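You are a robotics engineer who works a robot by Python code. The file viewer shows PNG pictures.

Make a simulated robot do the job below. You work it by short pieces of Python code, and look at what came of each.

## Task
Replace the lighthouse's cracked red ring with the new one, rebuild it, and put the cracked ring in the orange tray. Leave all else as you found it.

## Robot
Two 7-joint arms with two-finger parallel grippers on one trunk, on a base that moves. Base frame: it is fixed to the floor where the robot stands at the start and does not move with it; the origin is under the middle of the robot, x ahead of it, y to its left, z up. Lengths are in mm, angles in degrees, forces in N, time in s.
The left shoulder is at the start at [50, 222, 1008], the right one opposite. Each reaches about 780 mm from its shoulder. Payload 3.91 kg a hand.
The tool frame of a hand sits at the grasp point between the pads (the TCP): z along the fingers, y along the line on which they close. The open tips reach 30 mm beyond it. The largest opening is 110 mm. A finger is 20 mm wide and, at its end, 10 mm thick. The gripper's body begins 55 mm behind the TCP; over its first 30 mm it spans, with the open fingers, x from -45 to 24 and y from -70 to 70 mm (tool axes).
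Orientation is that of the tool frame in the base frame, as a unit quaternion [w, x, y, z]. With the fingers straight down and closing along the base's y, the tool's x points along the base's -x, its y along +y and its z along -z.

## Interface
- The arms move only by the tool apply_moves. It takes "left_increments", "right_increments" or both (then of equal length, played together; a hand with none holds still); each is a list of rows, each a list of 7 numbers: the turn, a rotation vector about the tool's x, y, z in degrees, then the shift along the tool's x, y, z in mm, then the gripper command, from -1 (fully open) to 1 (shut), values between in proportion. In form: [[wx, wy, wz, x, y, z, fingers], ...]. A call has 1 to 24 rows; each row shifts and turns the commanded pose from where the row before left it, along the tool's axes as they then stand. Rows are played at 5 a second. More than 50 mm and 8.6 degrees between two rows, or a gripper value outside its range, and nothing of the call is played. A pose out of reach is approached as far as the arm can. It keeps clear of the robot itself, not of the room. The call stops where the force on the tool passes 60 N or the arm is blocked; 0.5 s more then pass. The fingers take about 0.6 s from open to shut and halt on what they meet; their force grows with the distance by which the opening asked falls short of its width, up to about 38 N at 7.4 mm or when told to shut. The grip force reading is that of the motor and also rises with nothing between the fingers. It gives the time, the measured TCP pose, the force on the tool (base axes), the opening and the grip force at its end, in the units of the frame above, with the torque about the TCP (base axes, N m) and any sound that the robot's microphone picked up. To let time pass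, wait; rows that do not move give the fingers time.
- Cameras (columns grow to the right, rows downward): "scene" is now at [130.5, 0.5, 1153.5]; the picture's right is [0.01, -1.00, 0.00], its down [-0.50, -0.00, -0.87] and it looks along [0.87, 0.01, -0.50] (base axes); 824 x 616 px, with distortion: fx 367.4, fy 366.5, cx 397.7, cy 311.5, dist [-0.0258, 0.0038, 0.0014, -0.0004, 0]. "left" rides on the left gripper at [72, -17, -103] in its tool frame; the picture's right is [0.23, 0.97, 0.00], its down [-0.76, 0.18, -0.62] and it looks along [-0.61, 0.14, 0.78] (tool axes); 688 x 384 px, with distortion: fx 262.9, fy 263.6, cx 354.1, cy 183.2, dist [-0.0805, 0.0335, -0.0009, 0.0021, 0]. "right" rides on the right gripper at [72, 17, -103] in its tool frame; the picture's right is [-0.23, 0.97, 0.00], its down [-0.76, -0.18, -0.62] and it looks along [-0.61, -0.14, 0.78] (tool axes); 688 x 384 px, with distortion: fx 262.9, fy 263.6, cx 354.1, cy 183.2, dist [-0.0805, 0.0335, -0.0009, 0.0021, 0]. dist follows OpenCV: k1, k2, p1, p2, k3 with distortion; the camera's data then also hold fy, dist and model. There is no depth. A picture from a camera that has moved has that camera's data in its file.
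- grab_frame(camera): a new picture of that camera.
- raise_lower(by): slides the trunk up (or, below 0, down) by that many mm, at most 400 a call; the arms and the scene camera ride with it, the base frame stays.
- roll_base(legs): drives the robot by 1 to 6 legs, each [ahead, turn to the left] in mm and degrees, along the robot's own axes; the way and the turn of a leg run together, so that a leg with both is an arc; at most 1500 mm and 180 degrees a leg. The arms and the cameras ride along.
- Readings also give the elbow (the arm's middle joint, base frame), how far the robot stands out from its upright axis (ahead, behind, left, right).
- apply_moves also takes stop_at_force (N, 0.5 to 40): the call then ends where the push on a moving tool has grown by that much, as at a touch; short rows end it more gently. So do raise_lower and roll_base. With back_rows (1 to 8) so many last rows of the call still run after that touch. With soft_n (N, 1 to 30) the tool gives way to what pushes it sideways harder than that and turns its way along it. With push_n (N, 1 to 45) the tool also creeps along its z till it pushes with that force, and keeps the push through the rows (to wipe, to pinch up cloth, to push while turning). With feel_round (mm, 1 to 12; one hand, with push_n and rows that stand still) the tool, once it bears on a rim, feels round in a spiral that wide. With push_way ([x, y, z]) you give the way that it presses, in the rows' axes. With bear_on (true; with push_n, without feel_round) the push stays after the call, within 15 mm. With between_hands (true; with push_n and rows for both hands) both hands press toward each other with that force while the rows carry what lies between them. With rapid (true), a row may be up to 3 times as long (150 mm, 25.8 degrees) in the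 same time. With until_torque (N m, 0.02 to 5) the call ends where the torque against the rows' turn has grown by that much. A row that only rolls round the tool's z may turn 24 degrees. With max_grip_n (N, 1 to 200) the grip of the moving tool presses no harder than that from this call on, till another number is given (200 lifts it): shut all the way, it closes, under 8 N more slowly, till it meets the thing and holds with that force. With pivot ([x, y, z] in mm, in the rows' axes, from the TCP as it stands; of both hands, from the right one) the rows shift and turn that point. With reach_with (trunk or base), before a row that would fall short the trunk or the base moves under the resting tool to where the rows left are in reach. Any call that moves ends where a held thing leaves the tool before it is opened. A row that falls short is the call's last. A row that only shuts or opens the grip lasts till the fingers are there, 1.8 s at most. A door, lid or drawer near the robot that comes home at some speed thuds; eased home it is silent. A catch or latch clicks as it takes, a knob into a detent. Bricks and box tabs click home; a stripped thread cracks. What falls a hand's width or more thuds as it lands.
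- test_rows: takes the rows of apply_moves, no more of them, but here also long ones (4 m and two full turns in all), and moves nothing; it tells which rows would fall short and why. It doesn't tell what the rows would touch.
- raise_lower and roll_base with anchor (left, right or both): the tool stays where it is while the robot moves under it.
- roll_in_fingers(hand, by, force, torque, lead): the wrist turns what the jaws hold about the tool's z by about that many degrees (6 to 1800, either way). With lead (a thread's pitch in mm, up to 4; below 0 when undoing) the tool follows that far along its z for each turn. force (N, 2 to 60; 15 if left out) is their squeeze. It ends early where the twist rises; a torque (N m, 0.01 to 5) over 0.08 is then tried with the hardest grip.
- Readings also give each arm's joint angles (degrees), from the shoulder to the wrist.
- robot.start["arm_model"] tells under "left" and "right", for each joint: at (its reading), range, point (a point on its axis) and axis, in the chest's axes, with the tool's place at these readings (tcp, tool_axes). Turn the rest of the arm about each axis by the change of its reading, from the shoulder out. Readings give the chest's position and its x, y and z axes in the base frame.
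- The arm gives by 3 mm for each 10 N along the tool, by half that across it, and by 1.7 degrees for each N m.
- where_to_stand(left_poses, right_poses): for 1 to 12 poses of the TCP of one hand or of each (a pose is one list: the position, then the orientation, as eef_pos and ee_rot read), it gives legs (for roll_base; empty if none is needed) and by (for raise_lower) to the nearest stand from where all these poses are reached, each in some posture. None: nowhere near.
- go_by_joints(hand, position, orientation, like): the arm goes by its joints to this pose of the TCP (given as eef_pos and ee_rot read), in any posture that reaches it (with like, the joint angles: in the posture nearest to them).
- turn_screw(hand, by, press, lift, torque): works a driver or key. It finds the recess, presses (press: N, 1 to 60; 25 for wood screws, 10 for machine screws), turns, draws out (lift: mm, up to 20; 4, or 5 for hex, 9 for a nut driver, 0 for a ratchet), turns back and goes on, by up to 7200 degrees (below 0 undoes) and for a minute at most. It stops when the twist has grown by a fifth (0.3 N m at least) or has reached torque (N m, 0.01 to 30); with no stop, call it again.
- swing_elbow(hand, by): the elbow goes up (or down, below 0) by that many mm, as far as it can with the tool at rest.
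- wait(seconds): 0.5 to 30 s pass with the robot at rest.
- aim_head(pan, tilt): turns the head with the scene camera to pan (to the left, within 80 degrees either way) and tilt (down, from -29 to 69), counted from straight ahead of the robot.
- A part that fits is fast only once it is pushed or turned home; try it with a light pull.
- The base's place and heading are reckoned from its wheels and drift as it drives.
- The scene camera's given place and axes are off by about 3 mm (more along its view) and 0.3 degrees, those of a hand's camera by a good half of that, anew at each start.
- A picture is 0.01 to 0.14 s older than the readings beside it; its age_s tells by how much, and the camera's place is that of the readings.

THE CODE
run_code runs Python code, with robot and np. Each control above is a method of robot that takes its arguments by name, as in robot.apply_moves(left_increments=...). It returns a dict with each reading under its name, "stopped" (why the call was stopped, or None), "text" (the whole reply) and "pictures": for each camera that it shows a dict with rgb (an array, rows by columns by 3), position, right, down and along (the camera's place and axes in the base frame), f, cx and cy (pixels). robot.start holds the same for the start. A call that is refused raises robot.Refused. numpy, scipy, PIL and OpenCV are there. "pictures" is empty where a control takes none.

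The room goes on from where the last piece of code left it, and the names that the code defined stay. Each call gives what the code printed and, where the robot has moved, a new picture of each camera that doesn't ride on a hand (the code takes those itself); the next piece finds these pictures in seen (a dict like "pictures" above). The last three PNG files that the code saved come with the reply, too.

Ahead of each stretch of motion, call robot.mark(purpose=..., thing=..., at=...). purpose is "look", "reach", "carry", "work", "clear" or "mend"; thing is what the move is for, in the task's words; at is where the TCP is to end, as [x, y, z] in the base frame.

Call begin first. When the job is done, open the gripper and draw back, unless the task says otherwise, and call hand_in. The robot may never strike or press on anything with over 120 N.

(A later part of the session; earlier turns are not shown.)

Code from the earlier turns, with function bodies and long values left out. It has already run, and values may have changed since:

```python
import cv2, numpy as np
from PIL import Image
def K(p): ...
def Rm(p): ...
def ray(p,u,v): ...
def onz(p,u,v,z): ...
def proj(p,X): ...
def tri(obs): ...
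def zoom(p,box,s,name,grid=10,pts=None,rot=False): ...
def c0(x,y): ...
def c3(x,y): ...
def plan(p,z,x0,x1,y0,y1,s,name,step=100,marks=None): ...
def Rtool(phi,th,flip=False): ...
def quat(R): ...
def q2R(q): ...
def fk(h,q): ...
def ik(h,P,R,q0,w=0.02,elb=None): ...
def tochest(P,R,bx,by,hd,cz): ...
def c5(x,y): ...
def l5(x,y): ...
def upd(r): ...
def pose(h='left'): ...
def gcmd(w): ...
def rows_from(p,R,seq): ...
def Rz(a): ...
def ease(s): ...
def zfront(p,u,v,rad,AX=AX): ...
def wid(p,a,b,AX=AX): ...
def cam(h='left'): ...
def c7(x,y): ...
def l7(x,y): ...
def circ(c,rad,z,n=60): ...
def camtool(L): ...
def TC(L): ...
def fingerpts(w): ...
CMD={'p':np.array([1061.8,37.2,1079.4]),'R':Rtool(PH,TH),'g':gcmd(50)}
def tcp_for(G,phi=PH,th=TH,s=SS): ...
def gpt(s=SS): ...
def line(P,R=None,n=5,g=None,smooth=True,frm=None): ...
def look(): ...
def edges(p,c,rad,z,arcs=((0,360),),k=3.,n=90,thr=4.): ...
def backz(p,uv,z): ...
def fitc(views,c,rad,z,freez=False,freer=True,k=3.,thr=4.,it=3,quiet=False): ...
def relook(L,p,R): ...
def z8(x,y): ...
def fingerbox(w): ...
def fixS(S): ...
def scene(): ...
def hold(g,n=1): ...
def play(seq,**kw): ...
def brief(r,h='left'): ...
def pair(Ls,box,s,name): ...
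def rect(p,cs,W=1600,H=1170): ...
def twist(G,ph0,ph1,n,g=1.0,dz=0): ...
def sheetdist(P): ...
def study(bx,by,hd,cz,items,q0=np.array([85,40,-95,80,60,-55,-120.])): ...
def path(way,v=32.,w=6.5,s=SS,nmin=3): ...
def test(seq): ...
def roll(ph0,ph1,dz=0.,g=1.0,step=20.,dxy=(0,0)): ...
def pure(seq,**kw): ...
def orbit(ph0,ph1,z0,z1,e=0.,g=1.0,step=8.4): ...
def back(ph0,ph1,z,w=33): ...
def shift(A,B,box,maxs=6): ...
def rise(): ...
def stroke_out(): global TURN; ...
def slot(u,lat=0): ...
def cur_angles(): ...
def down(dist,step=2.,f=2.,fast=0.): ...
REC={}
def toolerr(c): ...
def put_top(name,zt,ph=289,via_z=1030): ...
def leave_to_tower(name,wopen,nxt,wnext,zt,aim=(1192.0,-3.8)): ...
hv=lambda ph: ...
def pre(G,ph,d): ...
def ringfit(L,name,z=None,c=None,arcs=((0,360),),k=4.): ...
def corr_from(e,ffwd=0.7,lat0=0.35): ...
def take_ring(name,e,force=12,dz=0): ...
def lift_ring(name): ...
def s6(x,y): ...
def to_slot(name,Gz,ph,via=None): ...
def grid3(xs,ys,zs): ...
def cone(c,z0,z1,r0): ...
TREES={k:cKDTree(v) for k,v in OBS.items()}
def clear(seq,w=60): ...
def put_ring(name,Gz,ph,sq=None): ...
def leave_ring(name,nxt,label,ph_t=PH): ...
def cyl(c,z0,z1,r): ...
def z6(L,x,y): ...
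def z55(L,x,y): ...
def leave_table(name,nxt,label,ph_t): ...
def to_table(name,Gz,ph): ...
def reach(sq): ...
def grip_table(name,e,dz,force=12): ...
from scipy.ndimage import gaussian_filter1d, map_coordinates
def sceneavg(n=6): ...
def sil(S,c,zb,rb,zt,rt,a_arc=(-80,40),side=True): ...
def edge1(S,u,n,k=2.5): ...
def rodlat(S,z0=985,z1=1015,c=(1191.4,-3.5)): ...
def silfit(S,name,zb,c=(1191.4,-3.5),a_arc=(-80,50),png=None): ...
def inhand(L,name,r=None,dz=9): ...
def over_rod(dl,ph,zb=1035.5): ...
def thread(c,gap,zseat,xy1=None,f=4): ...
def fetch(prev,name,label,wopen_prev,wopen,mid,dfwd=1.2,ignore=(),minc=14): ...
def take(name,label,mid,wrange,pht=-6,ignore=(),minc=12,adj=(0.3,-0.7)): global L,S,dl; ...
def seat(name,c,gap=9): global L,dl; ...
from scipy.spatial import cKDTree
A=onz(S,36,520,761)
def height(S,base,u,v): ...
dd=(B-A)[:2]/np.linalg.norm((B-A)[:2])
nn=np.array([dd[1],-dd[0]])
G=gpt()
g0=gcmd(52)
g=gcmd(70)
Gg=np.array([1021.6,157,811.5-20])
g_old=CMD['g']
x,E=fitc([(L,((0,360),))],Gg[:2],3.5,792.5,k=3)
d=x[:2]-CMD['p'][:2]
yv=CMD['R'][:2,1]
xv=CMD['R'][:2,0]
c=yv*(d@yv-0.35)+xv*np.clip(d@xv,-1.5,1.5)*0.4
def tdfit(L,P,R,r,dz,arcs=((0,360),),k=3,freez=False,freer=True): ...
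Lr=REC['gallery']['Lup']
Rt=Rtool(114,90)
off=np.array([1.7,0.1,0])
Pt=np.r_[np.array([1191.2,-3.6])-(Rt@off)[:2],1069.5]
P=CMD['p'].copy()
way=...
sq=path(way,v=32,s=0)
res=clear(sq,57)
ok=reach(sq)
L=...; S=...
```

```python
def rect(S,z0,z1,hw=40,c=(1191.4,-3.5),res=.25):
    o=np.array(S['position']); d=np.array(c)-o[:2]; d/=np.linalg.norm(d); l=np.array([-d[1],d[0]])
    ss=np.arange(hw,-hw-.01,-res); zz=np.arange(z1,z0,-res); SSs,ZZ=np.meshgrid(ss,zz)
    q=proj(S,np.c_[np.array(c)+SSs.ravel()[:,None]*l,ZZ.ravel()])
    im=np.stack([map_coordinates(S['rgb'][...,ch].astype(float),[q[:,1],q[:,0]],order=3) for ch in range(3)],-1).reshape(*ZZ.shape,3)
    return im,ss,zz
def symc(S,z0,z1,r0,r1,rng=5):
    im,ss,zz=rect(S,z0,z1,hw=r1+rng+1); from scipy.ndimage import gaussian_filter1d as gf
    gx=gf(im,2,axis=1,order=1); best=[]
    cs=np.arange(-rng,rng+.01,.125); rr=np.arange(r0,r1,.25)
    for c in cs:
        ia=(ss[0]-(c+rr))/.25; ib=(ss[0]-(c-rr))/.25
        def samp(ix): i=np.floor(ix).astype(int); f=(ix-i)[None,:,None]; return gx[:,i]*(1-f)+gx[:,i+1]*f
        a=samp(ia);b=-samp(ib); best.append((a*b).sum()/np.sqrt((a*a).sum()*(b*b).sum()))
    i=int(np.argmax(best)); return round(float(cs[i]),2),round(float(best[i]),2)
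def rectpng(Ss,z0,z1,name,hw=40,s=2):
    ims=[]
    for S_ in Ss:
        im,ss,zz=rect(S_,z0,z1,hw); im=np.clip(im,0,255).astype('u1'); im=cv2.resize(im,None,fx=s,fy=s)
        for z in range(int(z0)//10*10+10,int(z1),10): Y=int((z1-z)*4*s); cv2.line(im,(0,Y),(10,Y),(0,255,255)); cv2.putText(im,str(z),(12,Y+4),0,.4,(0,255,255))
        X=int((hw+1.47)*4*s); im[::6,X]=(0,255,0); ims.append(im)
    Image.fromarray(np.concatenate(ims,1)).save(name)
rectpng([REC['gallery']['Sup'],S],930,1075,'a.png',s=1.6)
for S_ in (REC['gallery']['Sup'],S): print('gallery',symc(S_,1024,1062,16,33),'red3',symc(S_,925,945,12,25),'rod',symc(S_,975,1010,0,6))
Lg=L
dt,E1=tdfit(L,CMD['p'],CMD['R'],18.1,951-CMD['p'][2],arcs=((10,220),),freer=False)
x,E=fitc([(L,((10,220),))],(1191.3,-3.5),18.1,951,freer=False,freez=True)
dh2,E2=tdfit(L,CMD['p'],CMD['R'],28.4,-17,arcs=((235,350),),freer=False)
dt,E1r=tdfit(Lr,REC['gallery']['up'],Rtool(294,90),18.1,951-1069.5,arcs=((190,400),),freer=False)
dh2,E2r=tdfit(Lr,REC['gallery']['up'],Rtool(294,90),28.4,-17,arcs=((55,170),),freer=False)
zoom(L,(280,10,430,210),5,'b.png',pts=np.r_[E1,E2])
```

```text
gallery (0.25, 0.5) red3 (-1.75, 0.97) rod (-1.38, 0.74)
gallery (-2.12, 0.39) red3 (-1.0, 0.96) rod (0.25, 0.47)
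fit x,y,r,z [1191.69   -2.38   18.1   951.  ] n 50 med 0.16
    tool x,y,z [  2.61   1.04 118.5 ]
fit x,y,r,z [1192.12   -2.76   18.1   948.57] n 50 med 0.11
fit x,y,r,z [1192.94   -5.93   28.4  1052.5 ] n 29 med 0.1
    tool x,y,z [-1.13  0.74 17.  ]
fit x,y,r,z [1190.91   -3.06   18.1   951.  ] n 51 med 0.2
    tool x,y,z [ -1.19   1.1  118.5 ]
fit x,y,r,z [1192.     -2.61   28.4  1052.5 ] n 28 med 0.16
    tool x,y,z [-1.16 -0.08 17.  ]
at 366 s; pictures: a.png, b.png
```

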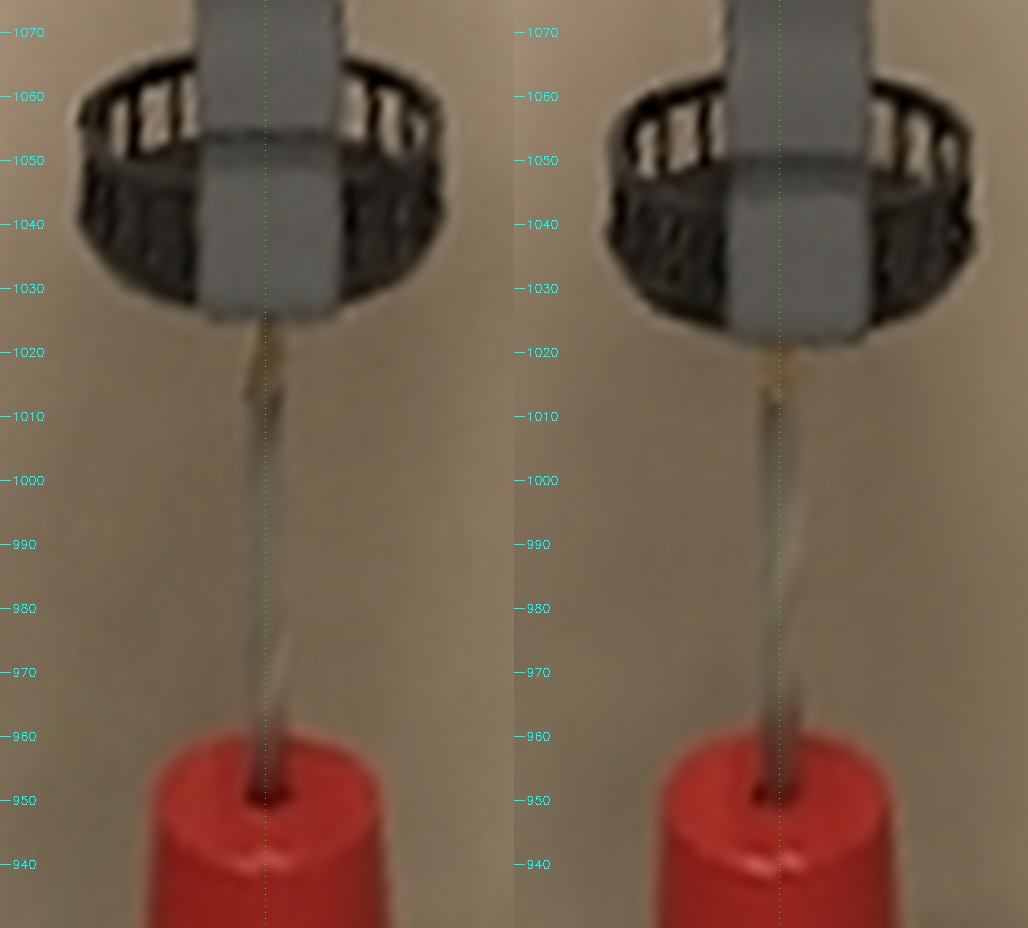

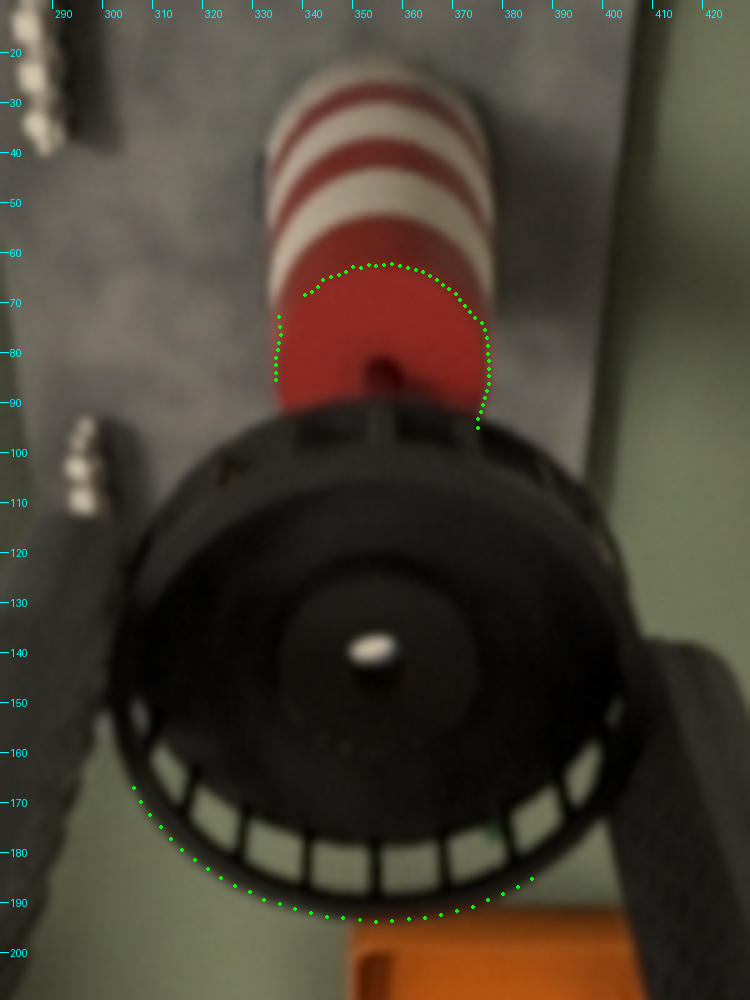

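```python
r=thread([-0.6,1.9],9,984.5,f=4)
L=look(); S=sceneavg(); rectpng([REC['gallery']['Sgrip'],S],920,1040,'a.png',s=1.6); zoom(L,(280,40,430,210),5,'b.png')
```

```text
t 367.7 stop stopped in row 8 (left hand): the force on the tool changed by as much as was asked; the commanded pose now lies on the row's line, as far along as the tool got P [1192.4, -2.6, 1056.8] [-78.1  89.8  -0. ] F [0.3, -2.1, -0.8] M [-0.07, -0.01, -0.05] w 57.0 gf 10.7 q [-63. 145.  35.  43. 133. -83. -53.] elb [ 907.   48. 1268.] []
   STOPPED cmd [1191.2   -3.3 1057. ]
   cam-cmd [0.5 1.2 0.2] [-0.12  0.04 -0.09]
at 368 s; pictures: scene, a.png, b.png
```

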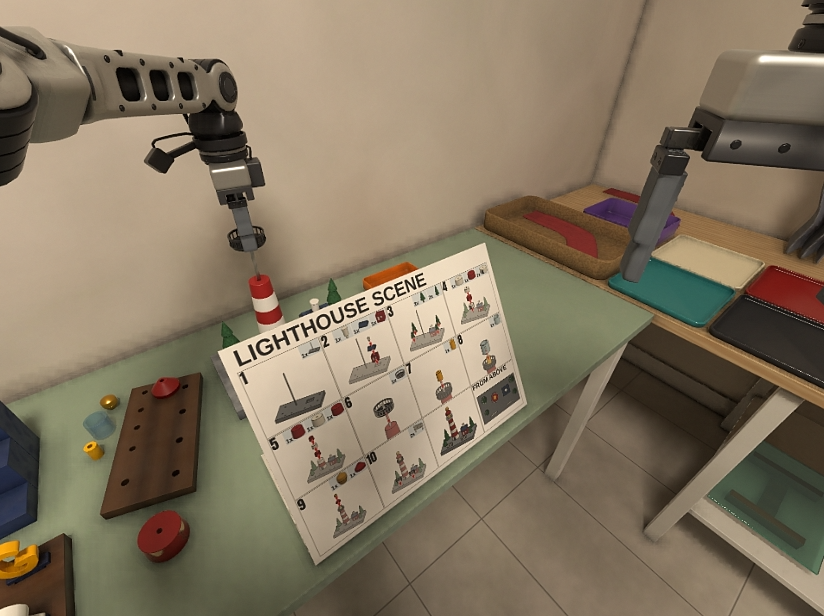

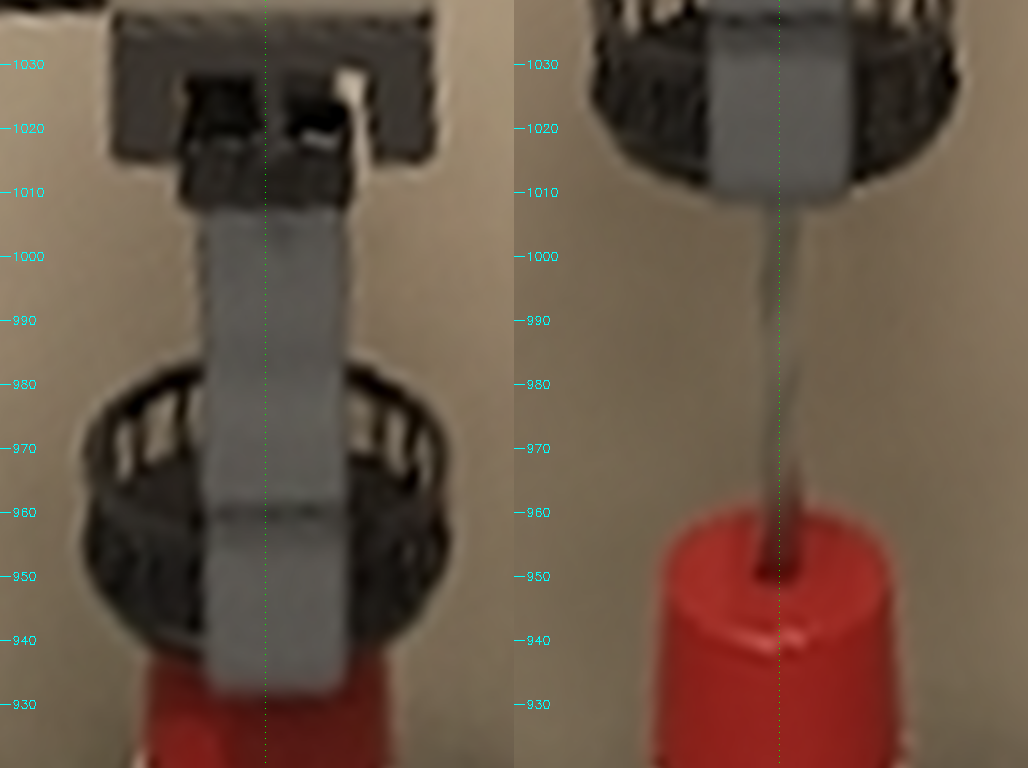

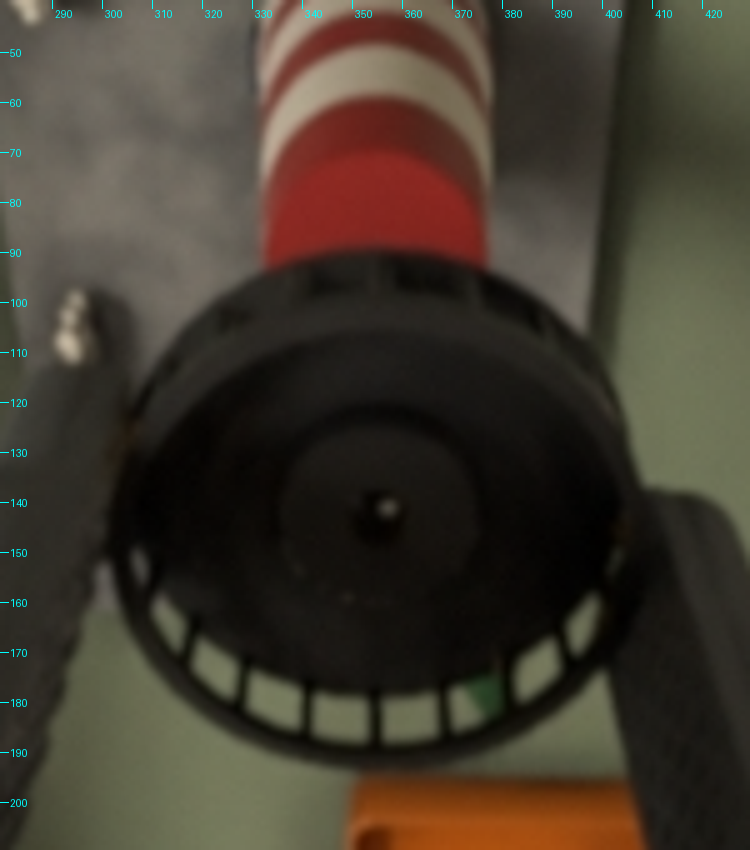

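```python
P0=CMD['p']+[0.1,-0.8,0]; R0=CMD['R']
sq=[(P0+[0,0,-d],R0,1.0) for d in (0.3,1.5,3,5,8,12,22,37,52,65,68.5,70.5,72.5,74.5,76.5,78.5)]
r=play(sq,stop_at_force=4.5)
L=look(); S=sceneavg(); rectpng([REC['gallery']['Sgrip'],S],920,1040,'a.png',s=1.6); zoom(L,(280,40,430,210),5,'b.png')
```

```text
t 369.6 stop stopped in row 7 (left hand): the force on the tool changed by as much as was asked; the commanded pose now lies on the row's line, as far along as the tool got P [1191.2, -3.2, 1048.4] [12.  89.8  0.2] F [0.4, -1.2, 0.2] M [-0.02, 0.01, 0.0] w 57.0 gf 11.1 q [-63. 145.  35.  44. 133. -82. -53.] elb [ 908.   52. 1268.] []
   STOPPED cmd [1191.3   -4.1 1048.8]
   cam-cmd [-0.5  1.8  0.4] [-0.03 -0.06  0.02]
at 370 s; pictures: scene, a.png, b.png
```

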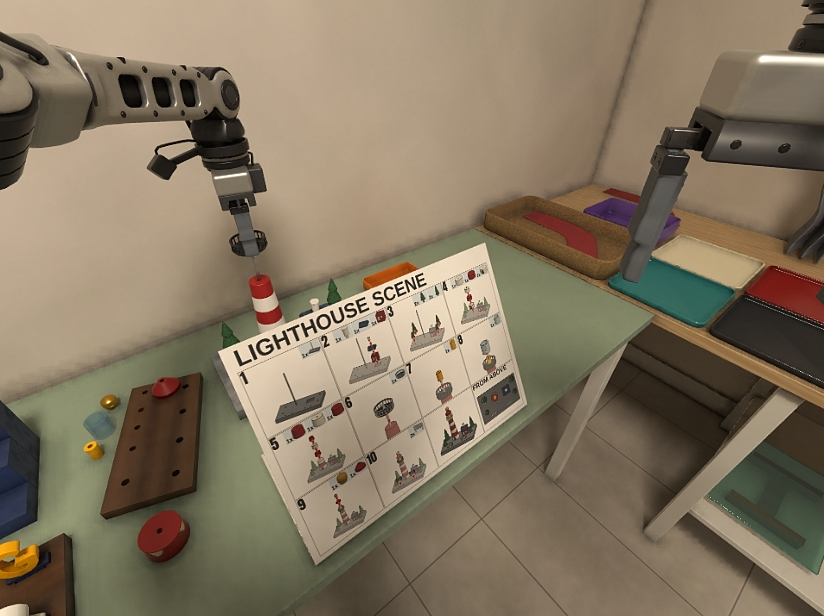

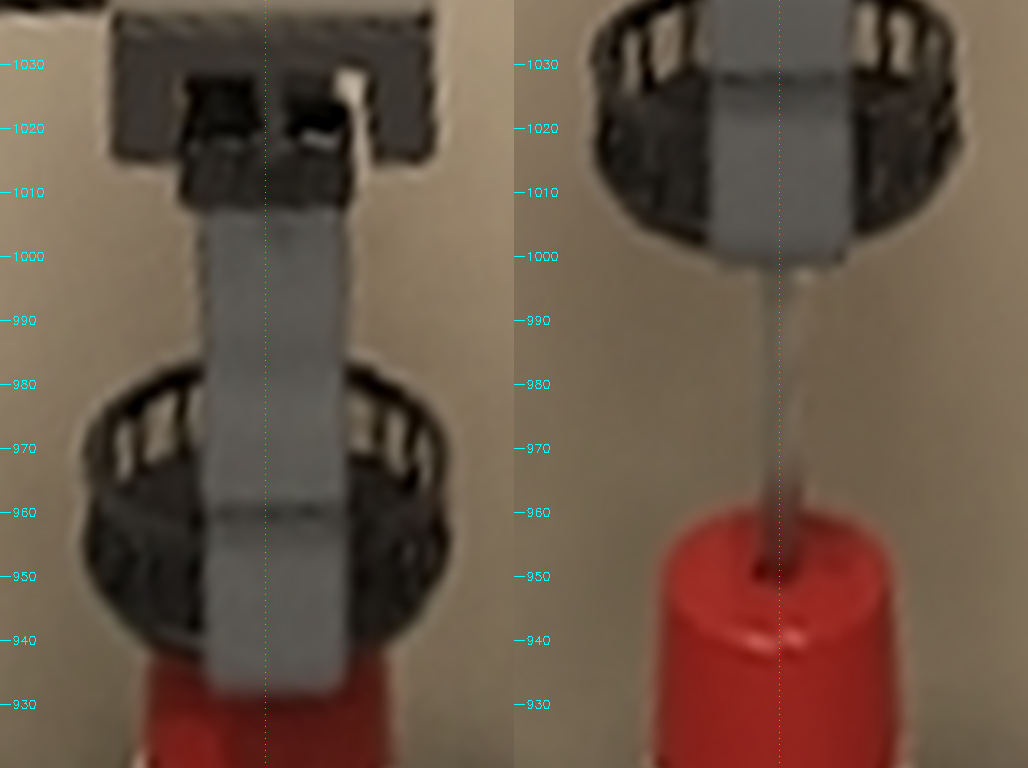

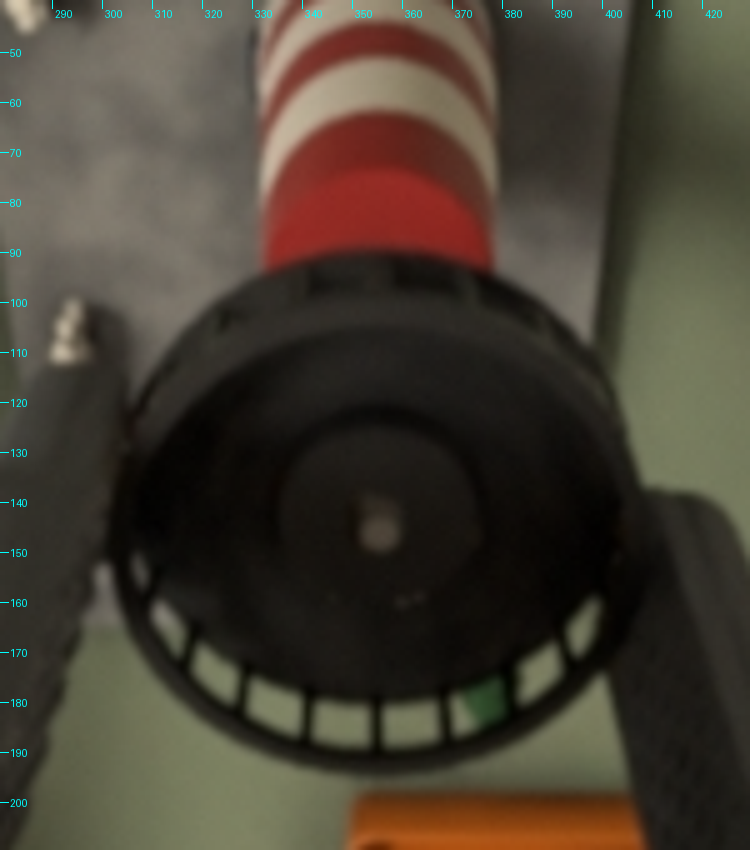

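```python
P0=CMD['p']+[0.3,-0.8,0]; R0=CMD['R']
sq=[(P0+[0,0,-d],R0,1.0) for d in (0.2,1.2,2.5,4,7,15,30,45,57,60.5,62.5,64.5,66.5,68.5,70.5)]
r=play(sq,stop_at_force=4.5)
L=look(); S=sceneavg(); rectpng([REC['gallery']['Sgrip'],S],920,1040,'a.png',s=1.6); zoom(L,(280,40,430,210),5,'b.png')
```

```text
t 372.1 stop stopped in row 7 (left hand): the force on the tool changed by as much as was asked; the commanded pose now lies on the row's line, as far along as the tool got P [1191.4, -2.5, 1026.9] [12.  89.8  0.2] F [1.2, -1.8, -0.5] M [-0.03, 0.03, 0.02] w 57.0 gf 10.7 q [-65. 144.  35.  45. 132. -79. -52.] elb [ 912.   52. 1260.] []
   STOPPED cmd [1191.6   -4.9 1027.5]
   cam-cmd [-0.7  1.6  0.6] [-0.12 -0.03 -0.09]
at 372 s; pictures: scene, a.png, b.png
```

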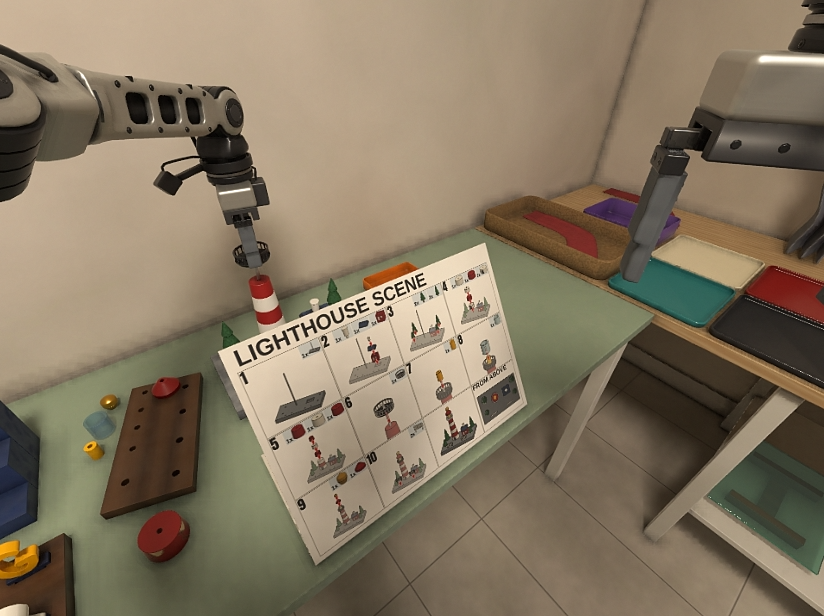

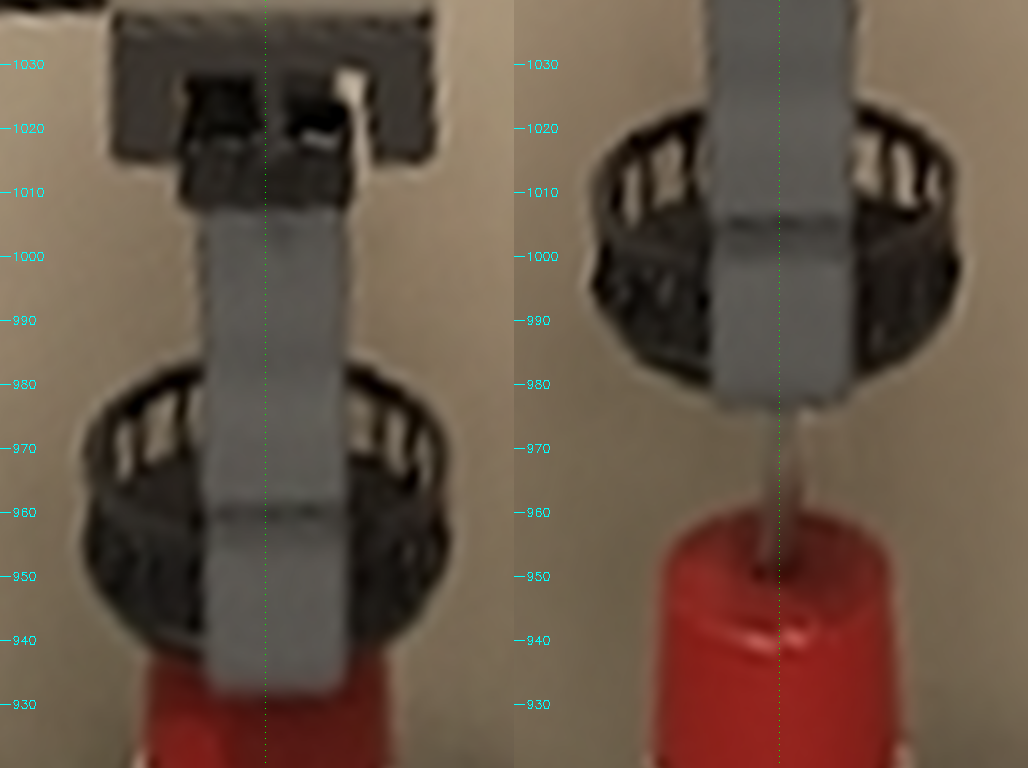

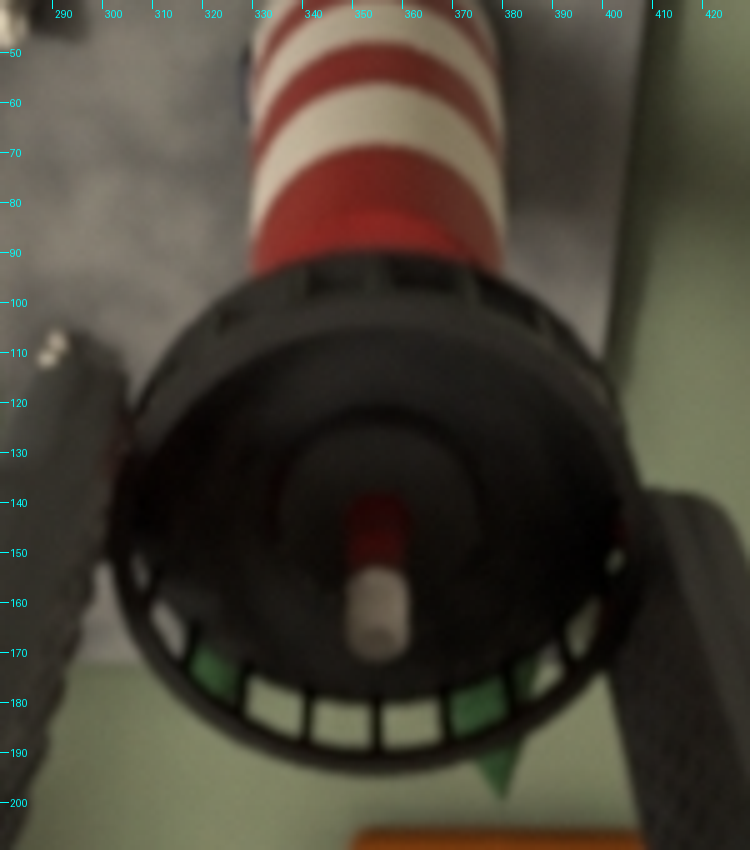

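```python
P0=CMD['p']+[0.6,-1.0,0]; R0=CMD['R']
sq=[(P0+[0,0,-d],R0,1.0) for d in (2,6,12,20,28,35,38.5,40.5,42.5,44.5,46.5,48.5)]
r=play(sq,stop_at_force=5)
L=look(); S=sceneavg(); rectpng([REC['gallery']['Sgrip'],S],920,1040,'a.png',s=1.6); zoom(L,(280,40,430,230),5,'b.png')
```

```text
t 375.3 stop stopped in row 12 (left hand): the force on the tool changed by as much as was asked; the commanded pose now lies on the row's line, as far along as the tool got P [1192.2, -3.3, 986.5] [12.  89.5  0.5] F [1.0, 0.3, 0.0] M [0.01, 0.0, 0.01] w 57.0 gf 10.8 q [-67. 146.  26.  48. 141. -71. -54.] elb [ 914.   40. 1256.] []
   STOPPED cmd [1192.2   -5.9  986.1]
   cam-cmd [-1.7  2.1 -0.4] [-0.01 -0.51  0.05]
at 375 s; pictures: scene, a.png, b.png
```

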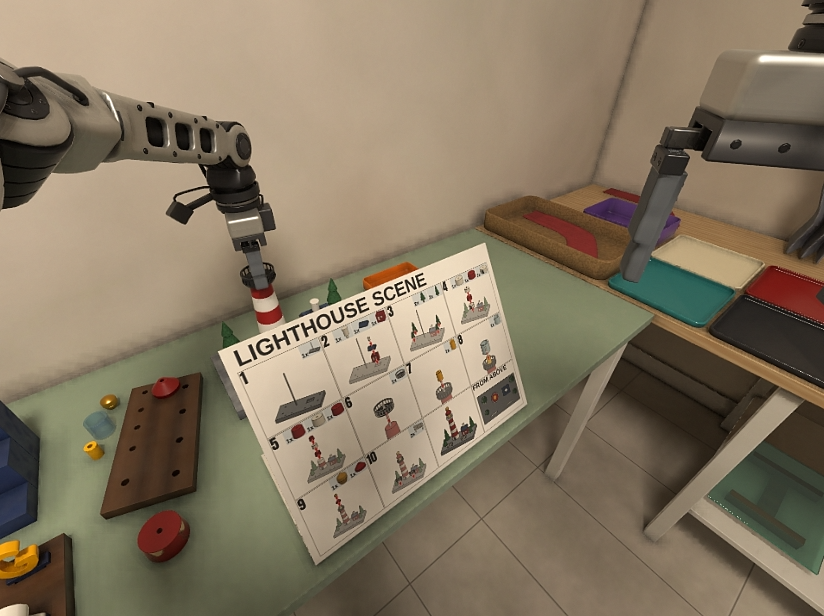

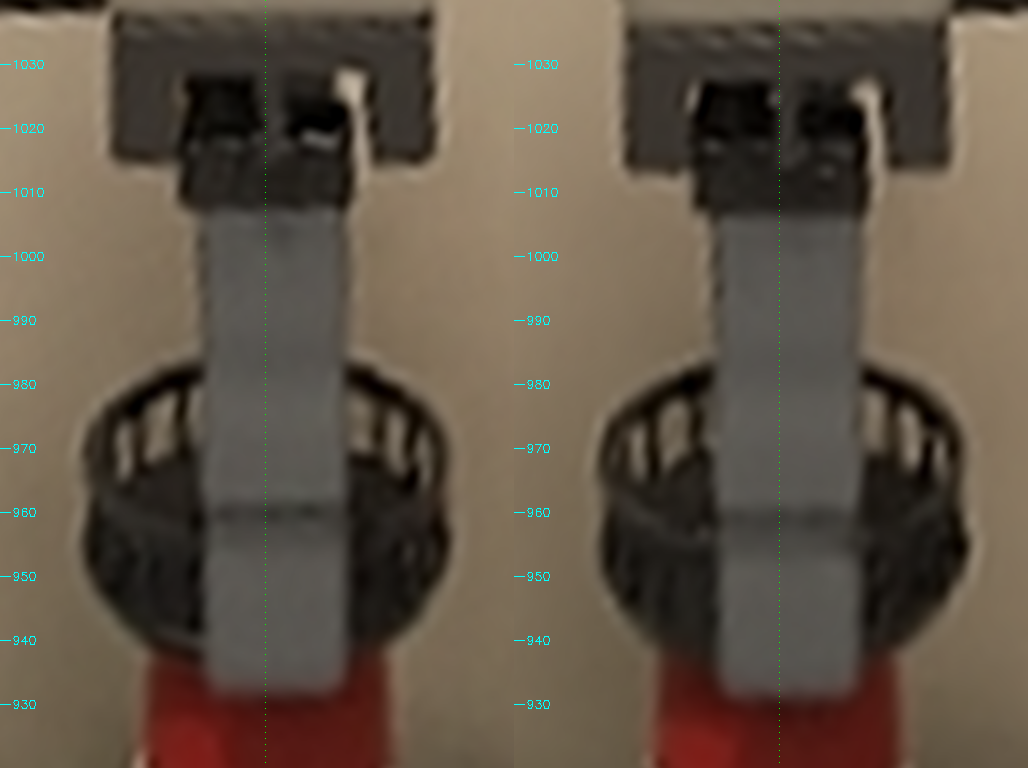

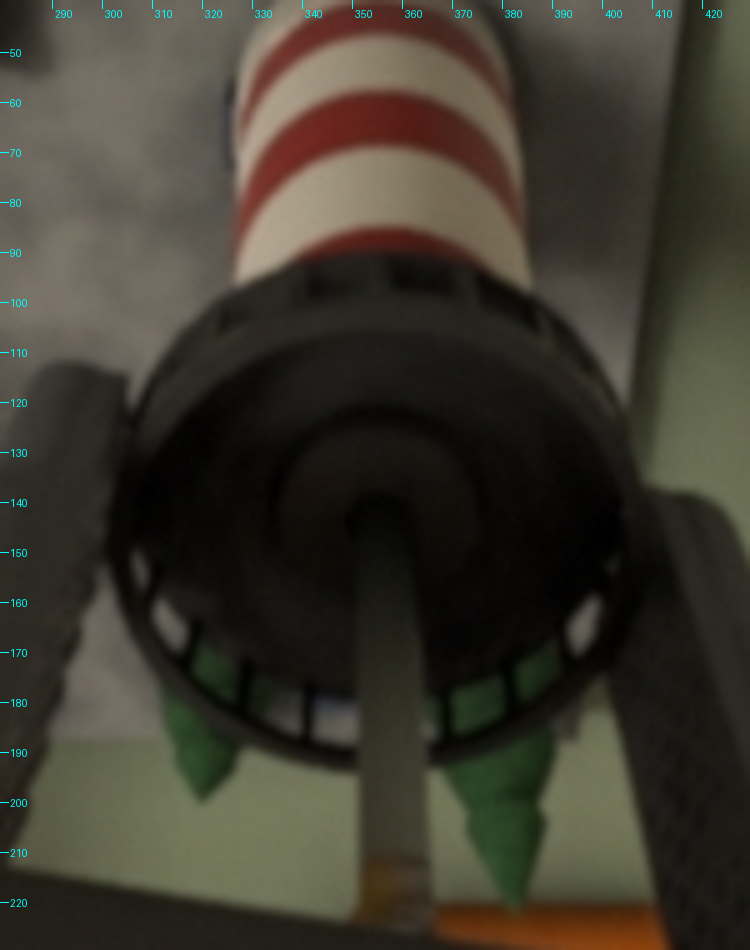

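```python
TREES['gal']=cKDTree(cyl((1191.3,-3.5),951,970,28.4))
def tdfetch(prev,label,w0,w1,way,ignore,minc=12,skip=2):
    g0=gcmd(w0); g_old=CMD['g']; CMD['g']=g0
    sq=path([(P,ph,90,gcmd(w)) for P,ph,w in way],v=32,w=7,s=0); CMD['g']=g_old
    res=clear(sq,w1); ok=reach(sq); print(len(sq),'rows')
    if not(ok and min(v for k,v in res.items() if k not in ignore)>=minc): print('NOT MOVED'); return None
    robot.mark(purpose='clear',thing=prev,at=[float(a) for a in CMD['p']])
    r=play(hold(g0,2))
    robot.mark(purpose='reach',thing=label,at=[float(a) for a in sq[-1][0]])
    r=play(sq); CMD['ph']=way[-1][1]
    return look()
P=CMD['p'].copy(); Pl=REC['lamp']['put']
L=tdfetch('gallery, seated','lamp',70,32,[(P+[0,1,26],114,70),(P+[-26,52,44],122,70),((1080,150,985),195,50),((990,228,885),270,32),(Pl+[0,0,32],289,32)],ignore=('gal','lamp','rod','tower'))
if L is not None: zoom(L,(250,40,460,220),4,'b.png',pts=proj(L,circ(Pl,9,785,24)))
```

```text
clear {'sheet': 157, 'smalltree': 139, 'bigtree': 111, 'letters': 87, 'rod': 16, 'house': 123, 'roof': 77, 'lamp': 20, 'glass': 10, 'knob': 64, 'cracked': 155, 'stand': 43, 'tower': 10, 'gal': 3}
   every row is in reach
32 rows
NOT MOVED
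at 375 s; pictures: scene
```

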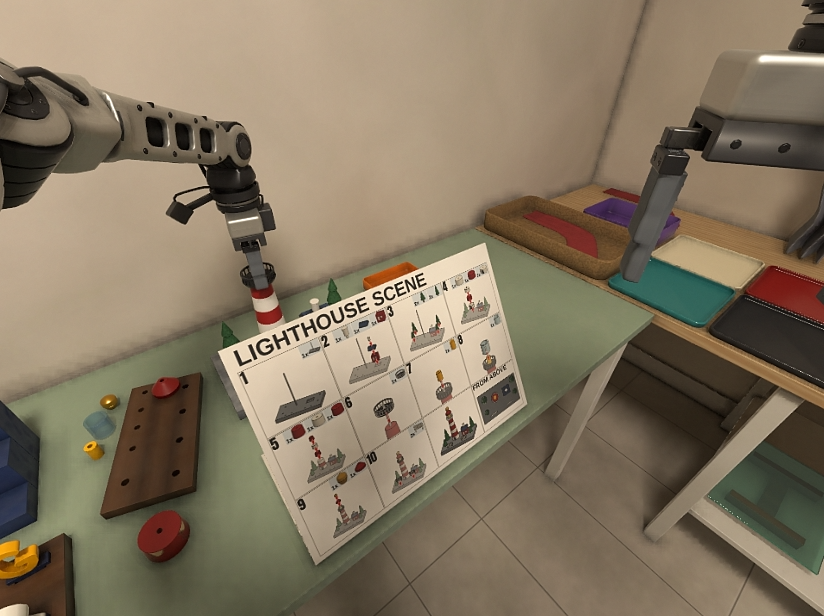

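```python
sv=dict(CMD)
for ph in (225,235,245,255,270,289):
    CMD['p']=Pl+[0,0,30]; CMD['R']=Rtool(ph,90)
    print(ph,end=''); res=clear(line(Pl+[0,0,2],n=3),28)
CMD.update(sv)
```

```text
225   clear {'sheet': 217, 'smalltree': 171, 'bigtree': 179, 'letters': 89, 'rod': 262, 'house': 318, 'roof': 68, 'lamp': 8, 'glass': 17, 'knob': 72, 'cracked': 141, 'stand': 26, 'tower': 242, 'gal': 234}
235   clear {'sheet': 212, 'smalltree': 170, 'bigtree': 179, 'letters': 99, 'rod': 259, 'house': 316, 'roof': 70, 'lamp': 8, 'glass': 12, 'knob': 68, 'cracked': 143, 'stand': 26, 'tower': 239, 'gal': 231}
245   clear {'sheet': 211, 'smalltree': 173, 'bigtree': 177, 'letters': 88, 'rod': 259, 'house': 318, 'roof': 71, 'lamp': 8, 'glass': 7, 'knob': 65, 'cracked': 145, 'stand': 26, 'tower': 239, 'gal': 231}
255   clear {'sheet': 213, 'smalltree': 173, 'bigtree': 177, 'letters': 81, 'rod': 260, 'house': 314, 'roof': 69, 'lamp': 8, 'glass': 4, 'knob': 63, 'cracked': 150, 'stand': 28, 'tower': 240, 'gal': 232}
270   clear {'sheet': 217, 'smalltree': 162, 'bigtree': 179, 'letters': 77, 'rod': 245, 'house': 302, 'roof': 69, 'lamp': 8, 'glass': 2, 'knob': 61, 'cracked': 151, 'stand': 36, 'tower': 225, 'gal': 216}
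289   clear {'sheet': 228, 'smalltree': 161, 'bigtree': 164, 'letters': 81, 'rod': 236, 'house': 298, 'roof': 79, 'lamp': 8, 'glass': 5, 'knob': 64, 'cracked': 138, 'stand': 37, 'tower': 216, 'gal': 208}
at 375 s; pictures: none, as the robot has not moved
```

```python
L=tdfetch('gallery, seated','lamp',70,30,[(P+[0,1,26],114,70),(P+[-26,52,44],120,70),((1080,150,985),165,50),((990,228,885),216,30),(Pl+[0,0,30],228,30)],ignore=('gal','lamp','rod','tower'))
if L is not None: zoom(L,(250,40,460,220),4,'b.png',pts=proj(L,circ(Pl,9,785,24)))
```

```text
clear {'sheet': 157, 'smalltree': 139, 'bigtree': 112, 'letters': 108, 'rod': 15, 'house': 123, 'roof': 76, 'lamp': 18, 'glass': 17, 'knob': 72, 'cracked': 164, 'stand': 35, 'tower': 10, 'gal': 2}
   every row is in reach
23 rows
t 376.2 stop None P [1191.5, -4.6, 986.8] [12.  89.5  0.5] F [-0.5, 0.7, -0.5] M [-0.01, 0.0, -0.03] w 70.0 gf 0.0 q [-66. 146.  25.  48. 141. -71. -54.] elb [ 916.   40. 1255.] []
   cmd [1192.2   -5.9  986.1] read-cmd [-0.7  1.3  0.7]
t 381.2 stop None P [969.1, 246.3, 827.5] [-65.8  89.9  -0.1] F [0.0, -0.6, -1.1] M [0.01, 0.01, 0.01] w 30.9 gf 0.1 q [-19. 103. -31.  85. 114. -44.  50.] elb [ 764.  233. 1220.] []
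   cmd [970.  244.9 830.9] read-cmd [-0.9  1.4 -3.4]
   cam-cmd [-1.4  0.9 -3.4] [-0.21 -0.06  0.29]
at 381 s; pictures: scene, b.png
```

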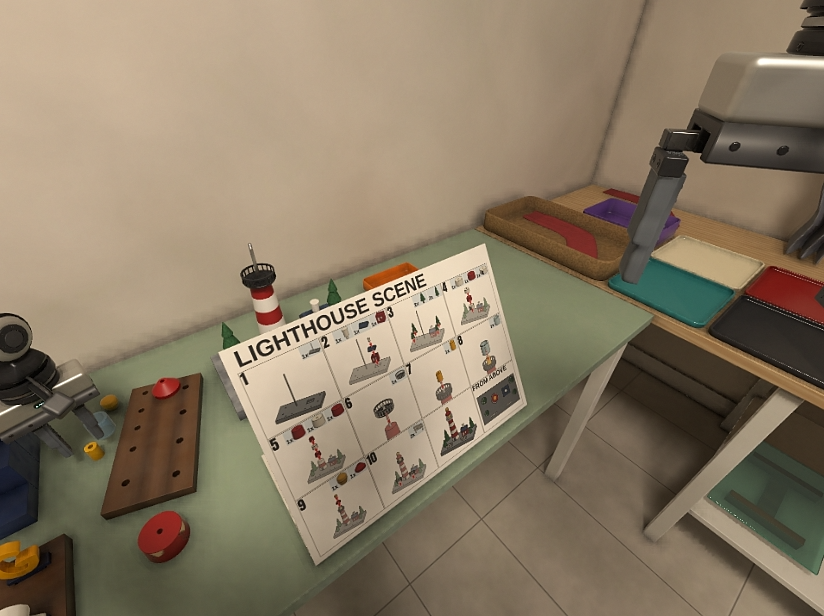

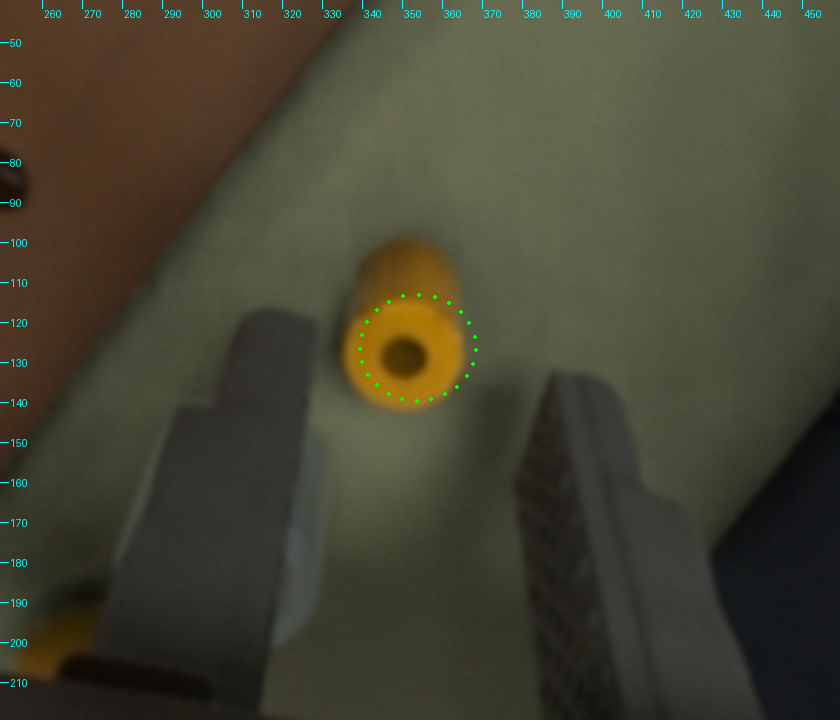

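```python
x,E=fitc([(L,((0,360),))],[971,243],9,787,k=5,freez=True,freer=False)
d,E1=tdfit(L,np.r_[CMD['p'][:2],830.9],CMD['R'],9,x[3]-830.9,k=5)
xh,Eh=fitc([(L,((0,360),))],x[:2],3.5,x[3],k=3)
xb,Eb=fitc([(L,((170,290),))],x[:2],9,764,k=3,freer=False)
zoom(L,(320,85,390,155),10,'b.png',pts=np.r_[E[0],Eh[0],Eb[0]])
Lr=REC['lamp']['Lup']; xr,Er=fitc([(Lr,((0,360),))],REC['lamp']['up'][:2],9,1082-17,k=5,freez=True,freer=False); fitc([(Lr,((0,360),))],xr[:2],3.5,xr[3],k=3)
zoom(Lr,(310,60,400,175),7,'a.png',pts=Er[0])
```

```text
fit x,y,r,z [971.38 243.17   9.   789.08] n 90 med 0.07
fit x,y,r,z [971.38 243.17   9.   789.08] n 90 med 0.07
    tool x,y,z [ 0.35 -2.23 41.82]
fit x,y,r,z [971.53 243.42   3.45 789.08] n 90 med 0.02
fit x,y,r,z [971.57 243.43   9.   764.  ] n 30 med 0.05
fit x,y,r,z [1188.5    -0.83    9.   1060.3 ] n 83 med 0.28
fit x,y,r,z [1188.56   -0.48    3.53 1060.3 ] n 90 med 0.13
at 381 s; pictures: b.png, a.png
```

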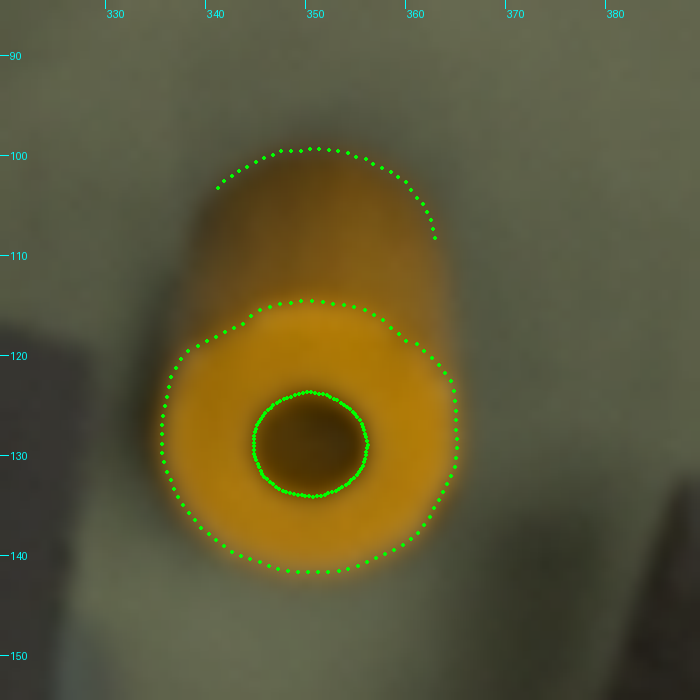

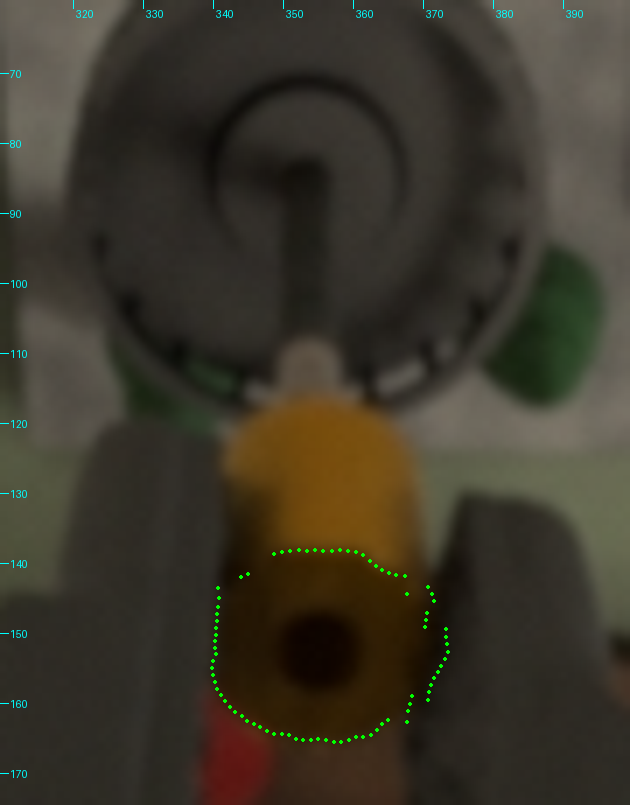

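```python
P=np.r_[np.array([971.5,243.3])-0.35*CMD['R'][:2,1],805.0]
r=play(line(P,n=3)+[(P,CMD['R'],1.0)],max_grip_n=10)
L=look(); dt,E1=tdfit(L,CMD['p'],CMD['R'],3.5,-16,k=3); db,E2=tdfit(L,CMD['p'],CMD['R'],9,-41,arcs=((170,290),),freer=False)
zoom(L,(310,90,400,185),7,'b.png',pts=np.r_[E1,E2]); Lgl=L
TREES.pop('lamp',None)
Pt=np.array([1191.3,-3.9,1077.]); P=CMD['p'].copy()
way=[(P+[0,0,42],229,90,None),((1030,175,965),250,90,None),((1115,68,1066),278,90,None),((1160,22,1085),290,90,None),(Pt,294,90,None)]
sq=path(way,v=32,s=0); res=clear(sq,20); ok=reach(sq); print(len(sq))
if ok and min(res.values())>=12 and 16<r['left_grip_width']<19:
    robot.mark(purpose='carry',thing='lamp onto the rod',at=[float(a) for a in Pt])
    r=play(sq); CMD['ph']=294
    L=look(); S=sceneavg(); rectpng([REC['lamp']['Sup'],S],940,1075,'a.png',hw=30,s=1.8); pair([REC['lamp']['Lup'],L],(315,60,395,175),8,'c.png')
```

```text
t 383.4 stop None P [971.7, 243.1, 803.0] [-155.8   89.8    0.1] F [-0.7, -0.7, 0.5] M [-0.01, 0.0, -0.04] w 16.7 gf 10.9 q [-22.  96. -23.  82. 106. -47.  52.] elb [ 758.  242. 1189.] []
   cmd [971.8 243.1 805. ] read-cmd [-0.1  0.  -2. ]
   cam-cmd [-1.4 -0.3 -1.6] [-0.13  0.01  0.17]
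fit x,y,r,z [971.4  243.21   3.47 789.  ] n 90 med 0.05
    tool x,y,z [ 0.13  0.36 16.  ]
fit x,y,r,z [971.56 243.16   9.   764.  ] n 30 med 0.05
    tool x,y,z [ 0.07  0.21 41.  ]
   clear {'sheet': 154, 'smalltree': 161, 'bigtree': 141, 'letters': 98, 'rod': 26, 'house': 207, 'roof': 73, 'glass': 15, 'knob': 72, 'cracked': 148, 'stand': 31, 'tower': 96, 'gal': 77}
   every row is in reach
18
t 387.6 stop None P [1190.6, -2.5, 1076.8] [-69.8  89.4   0. ] F [0.9, 0.3, 0.2] M [0.03, 0.03, -0.02] w 16.7 gf 11.2 q [-61. 146.  34.  42. 134. -85. 126.] elb [ 907.   48. 1279.] []
   cmd [1191.3   -3.9 1077. ] read-cmd [-0.7  1.4 -0.2]
   cam-cmd [-0.1  0.9 -0.5] [-0.39 -0.26  0.19]
at 388 s; pictures: scene, b.png, a.png, c.png
```

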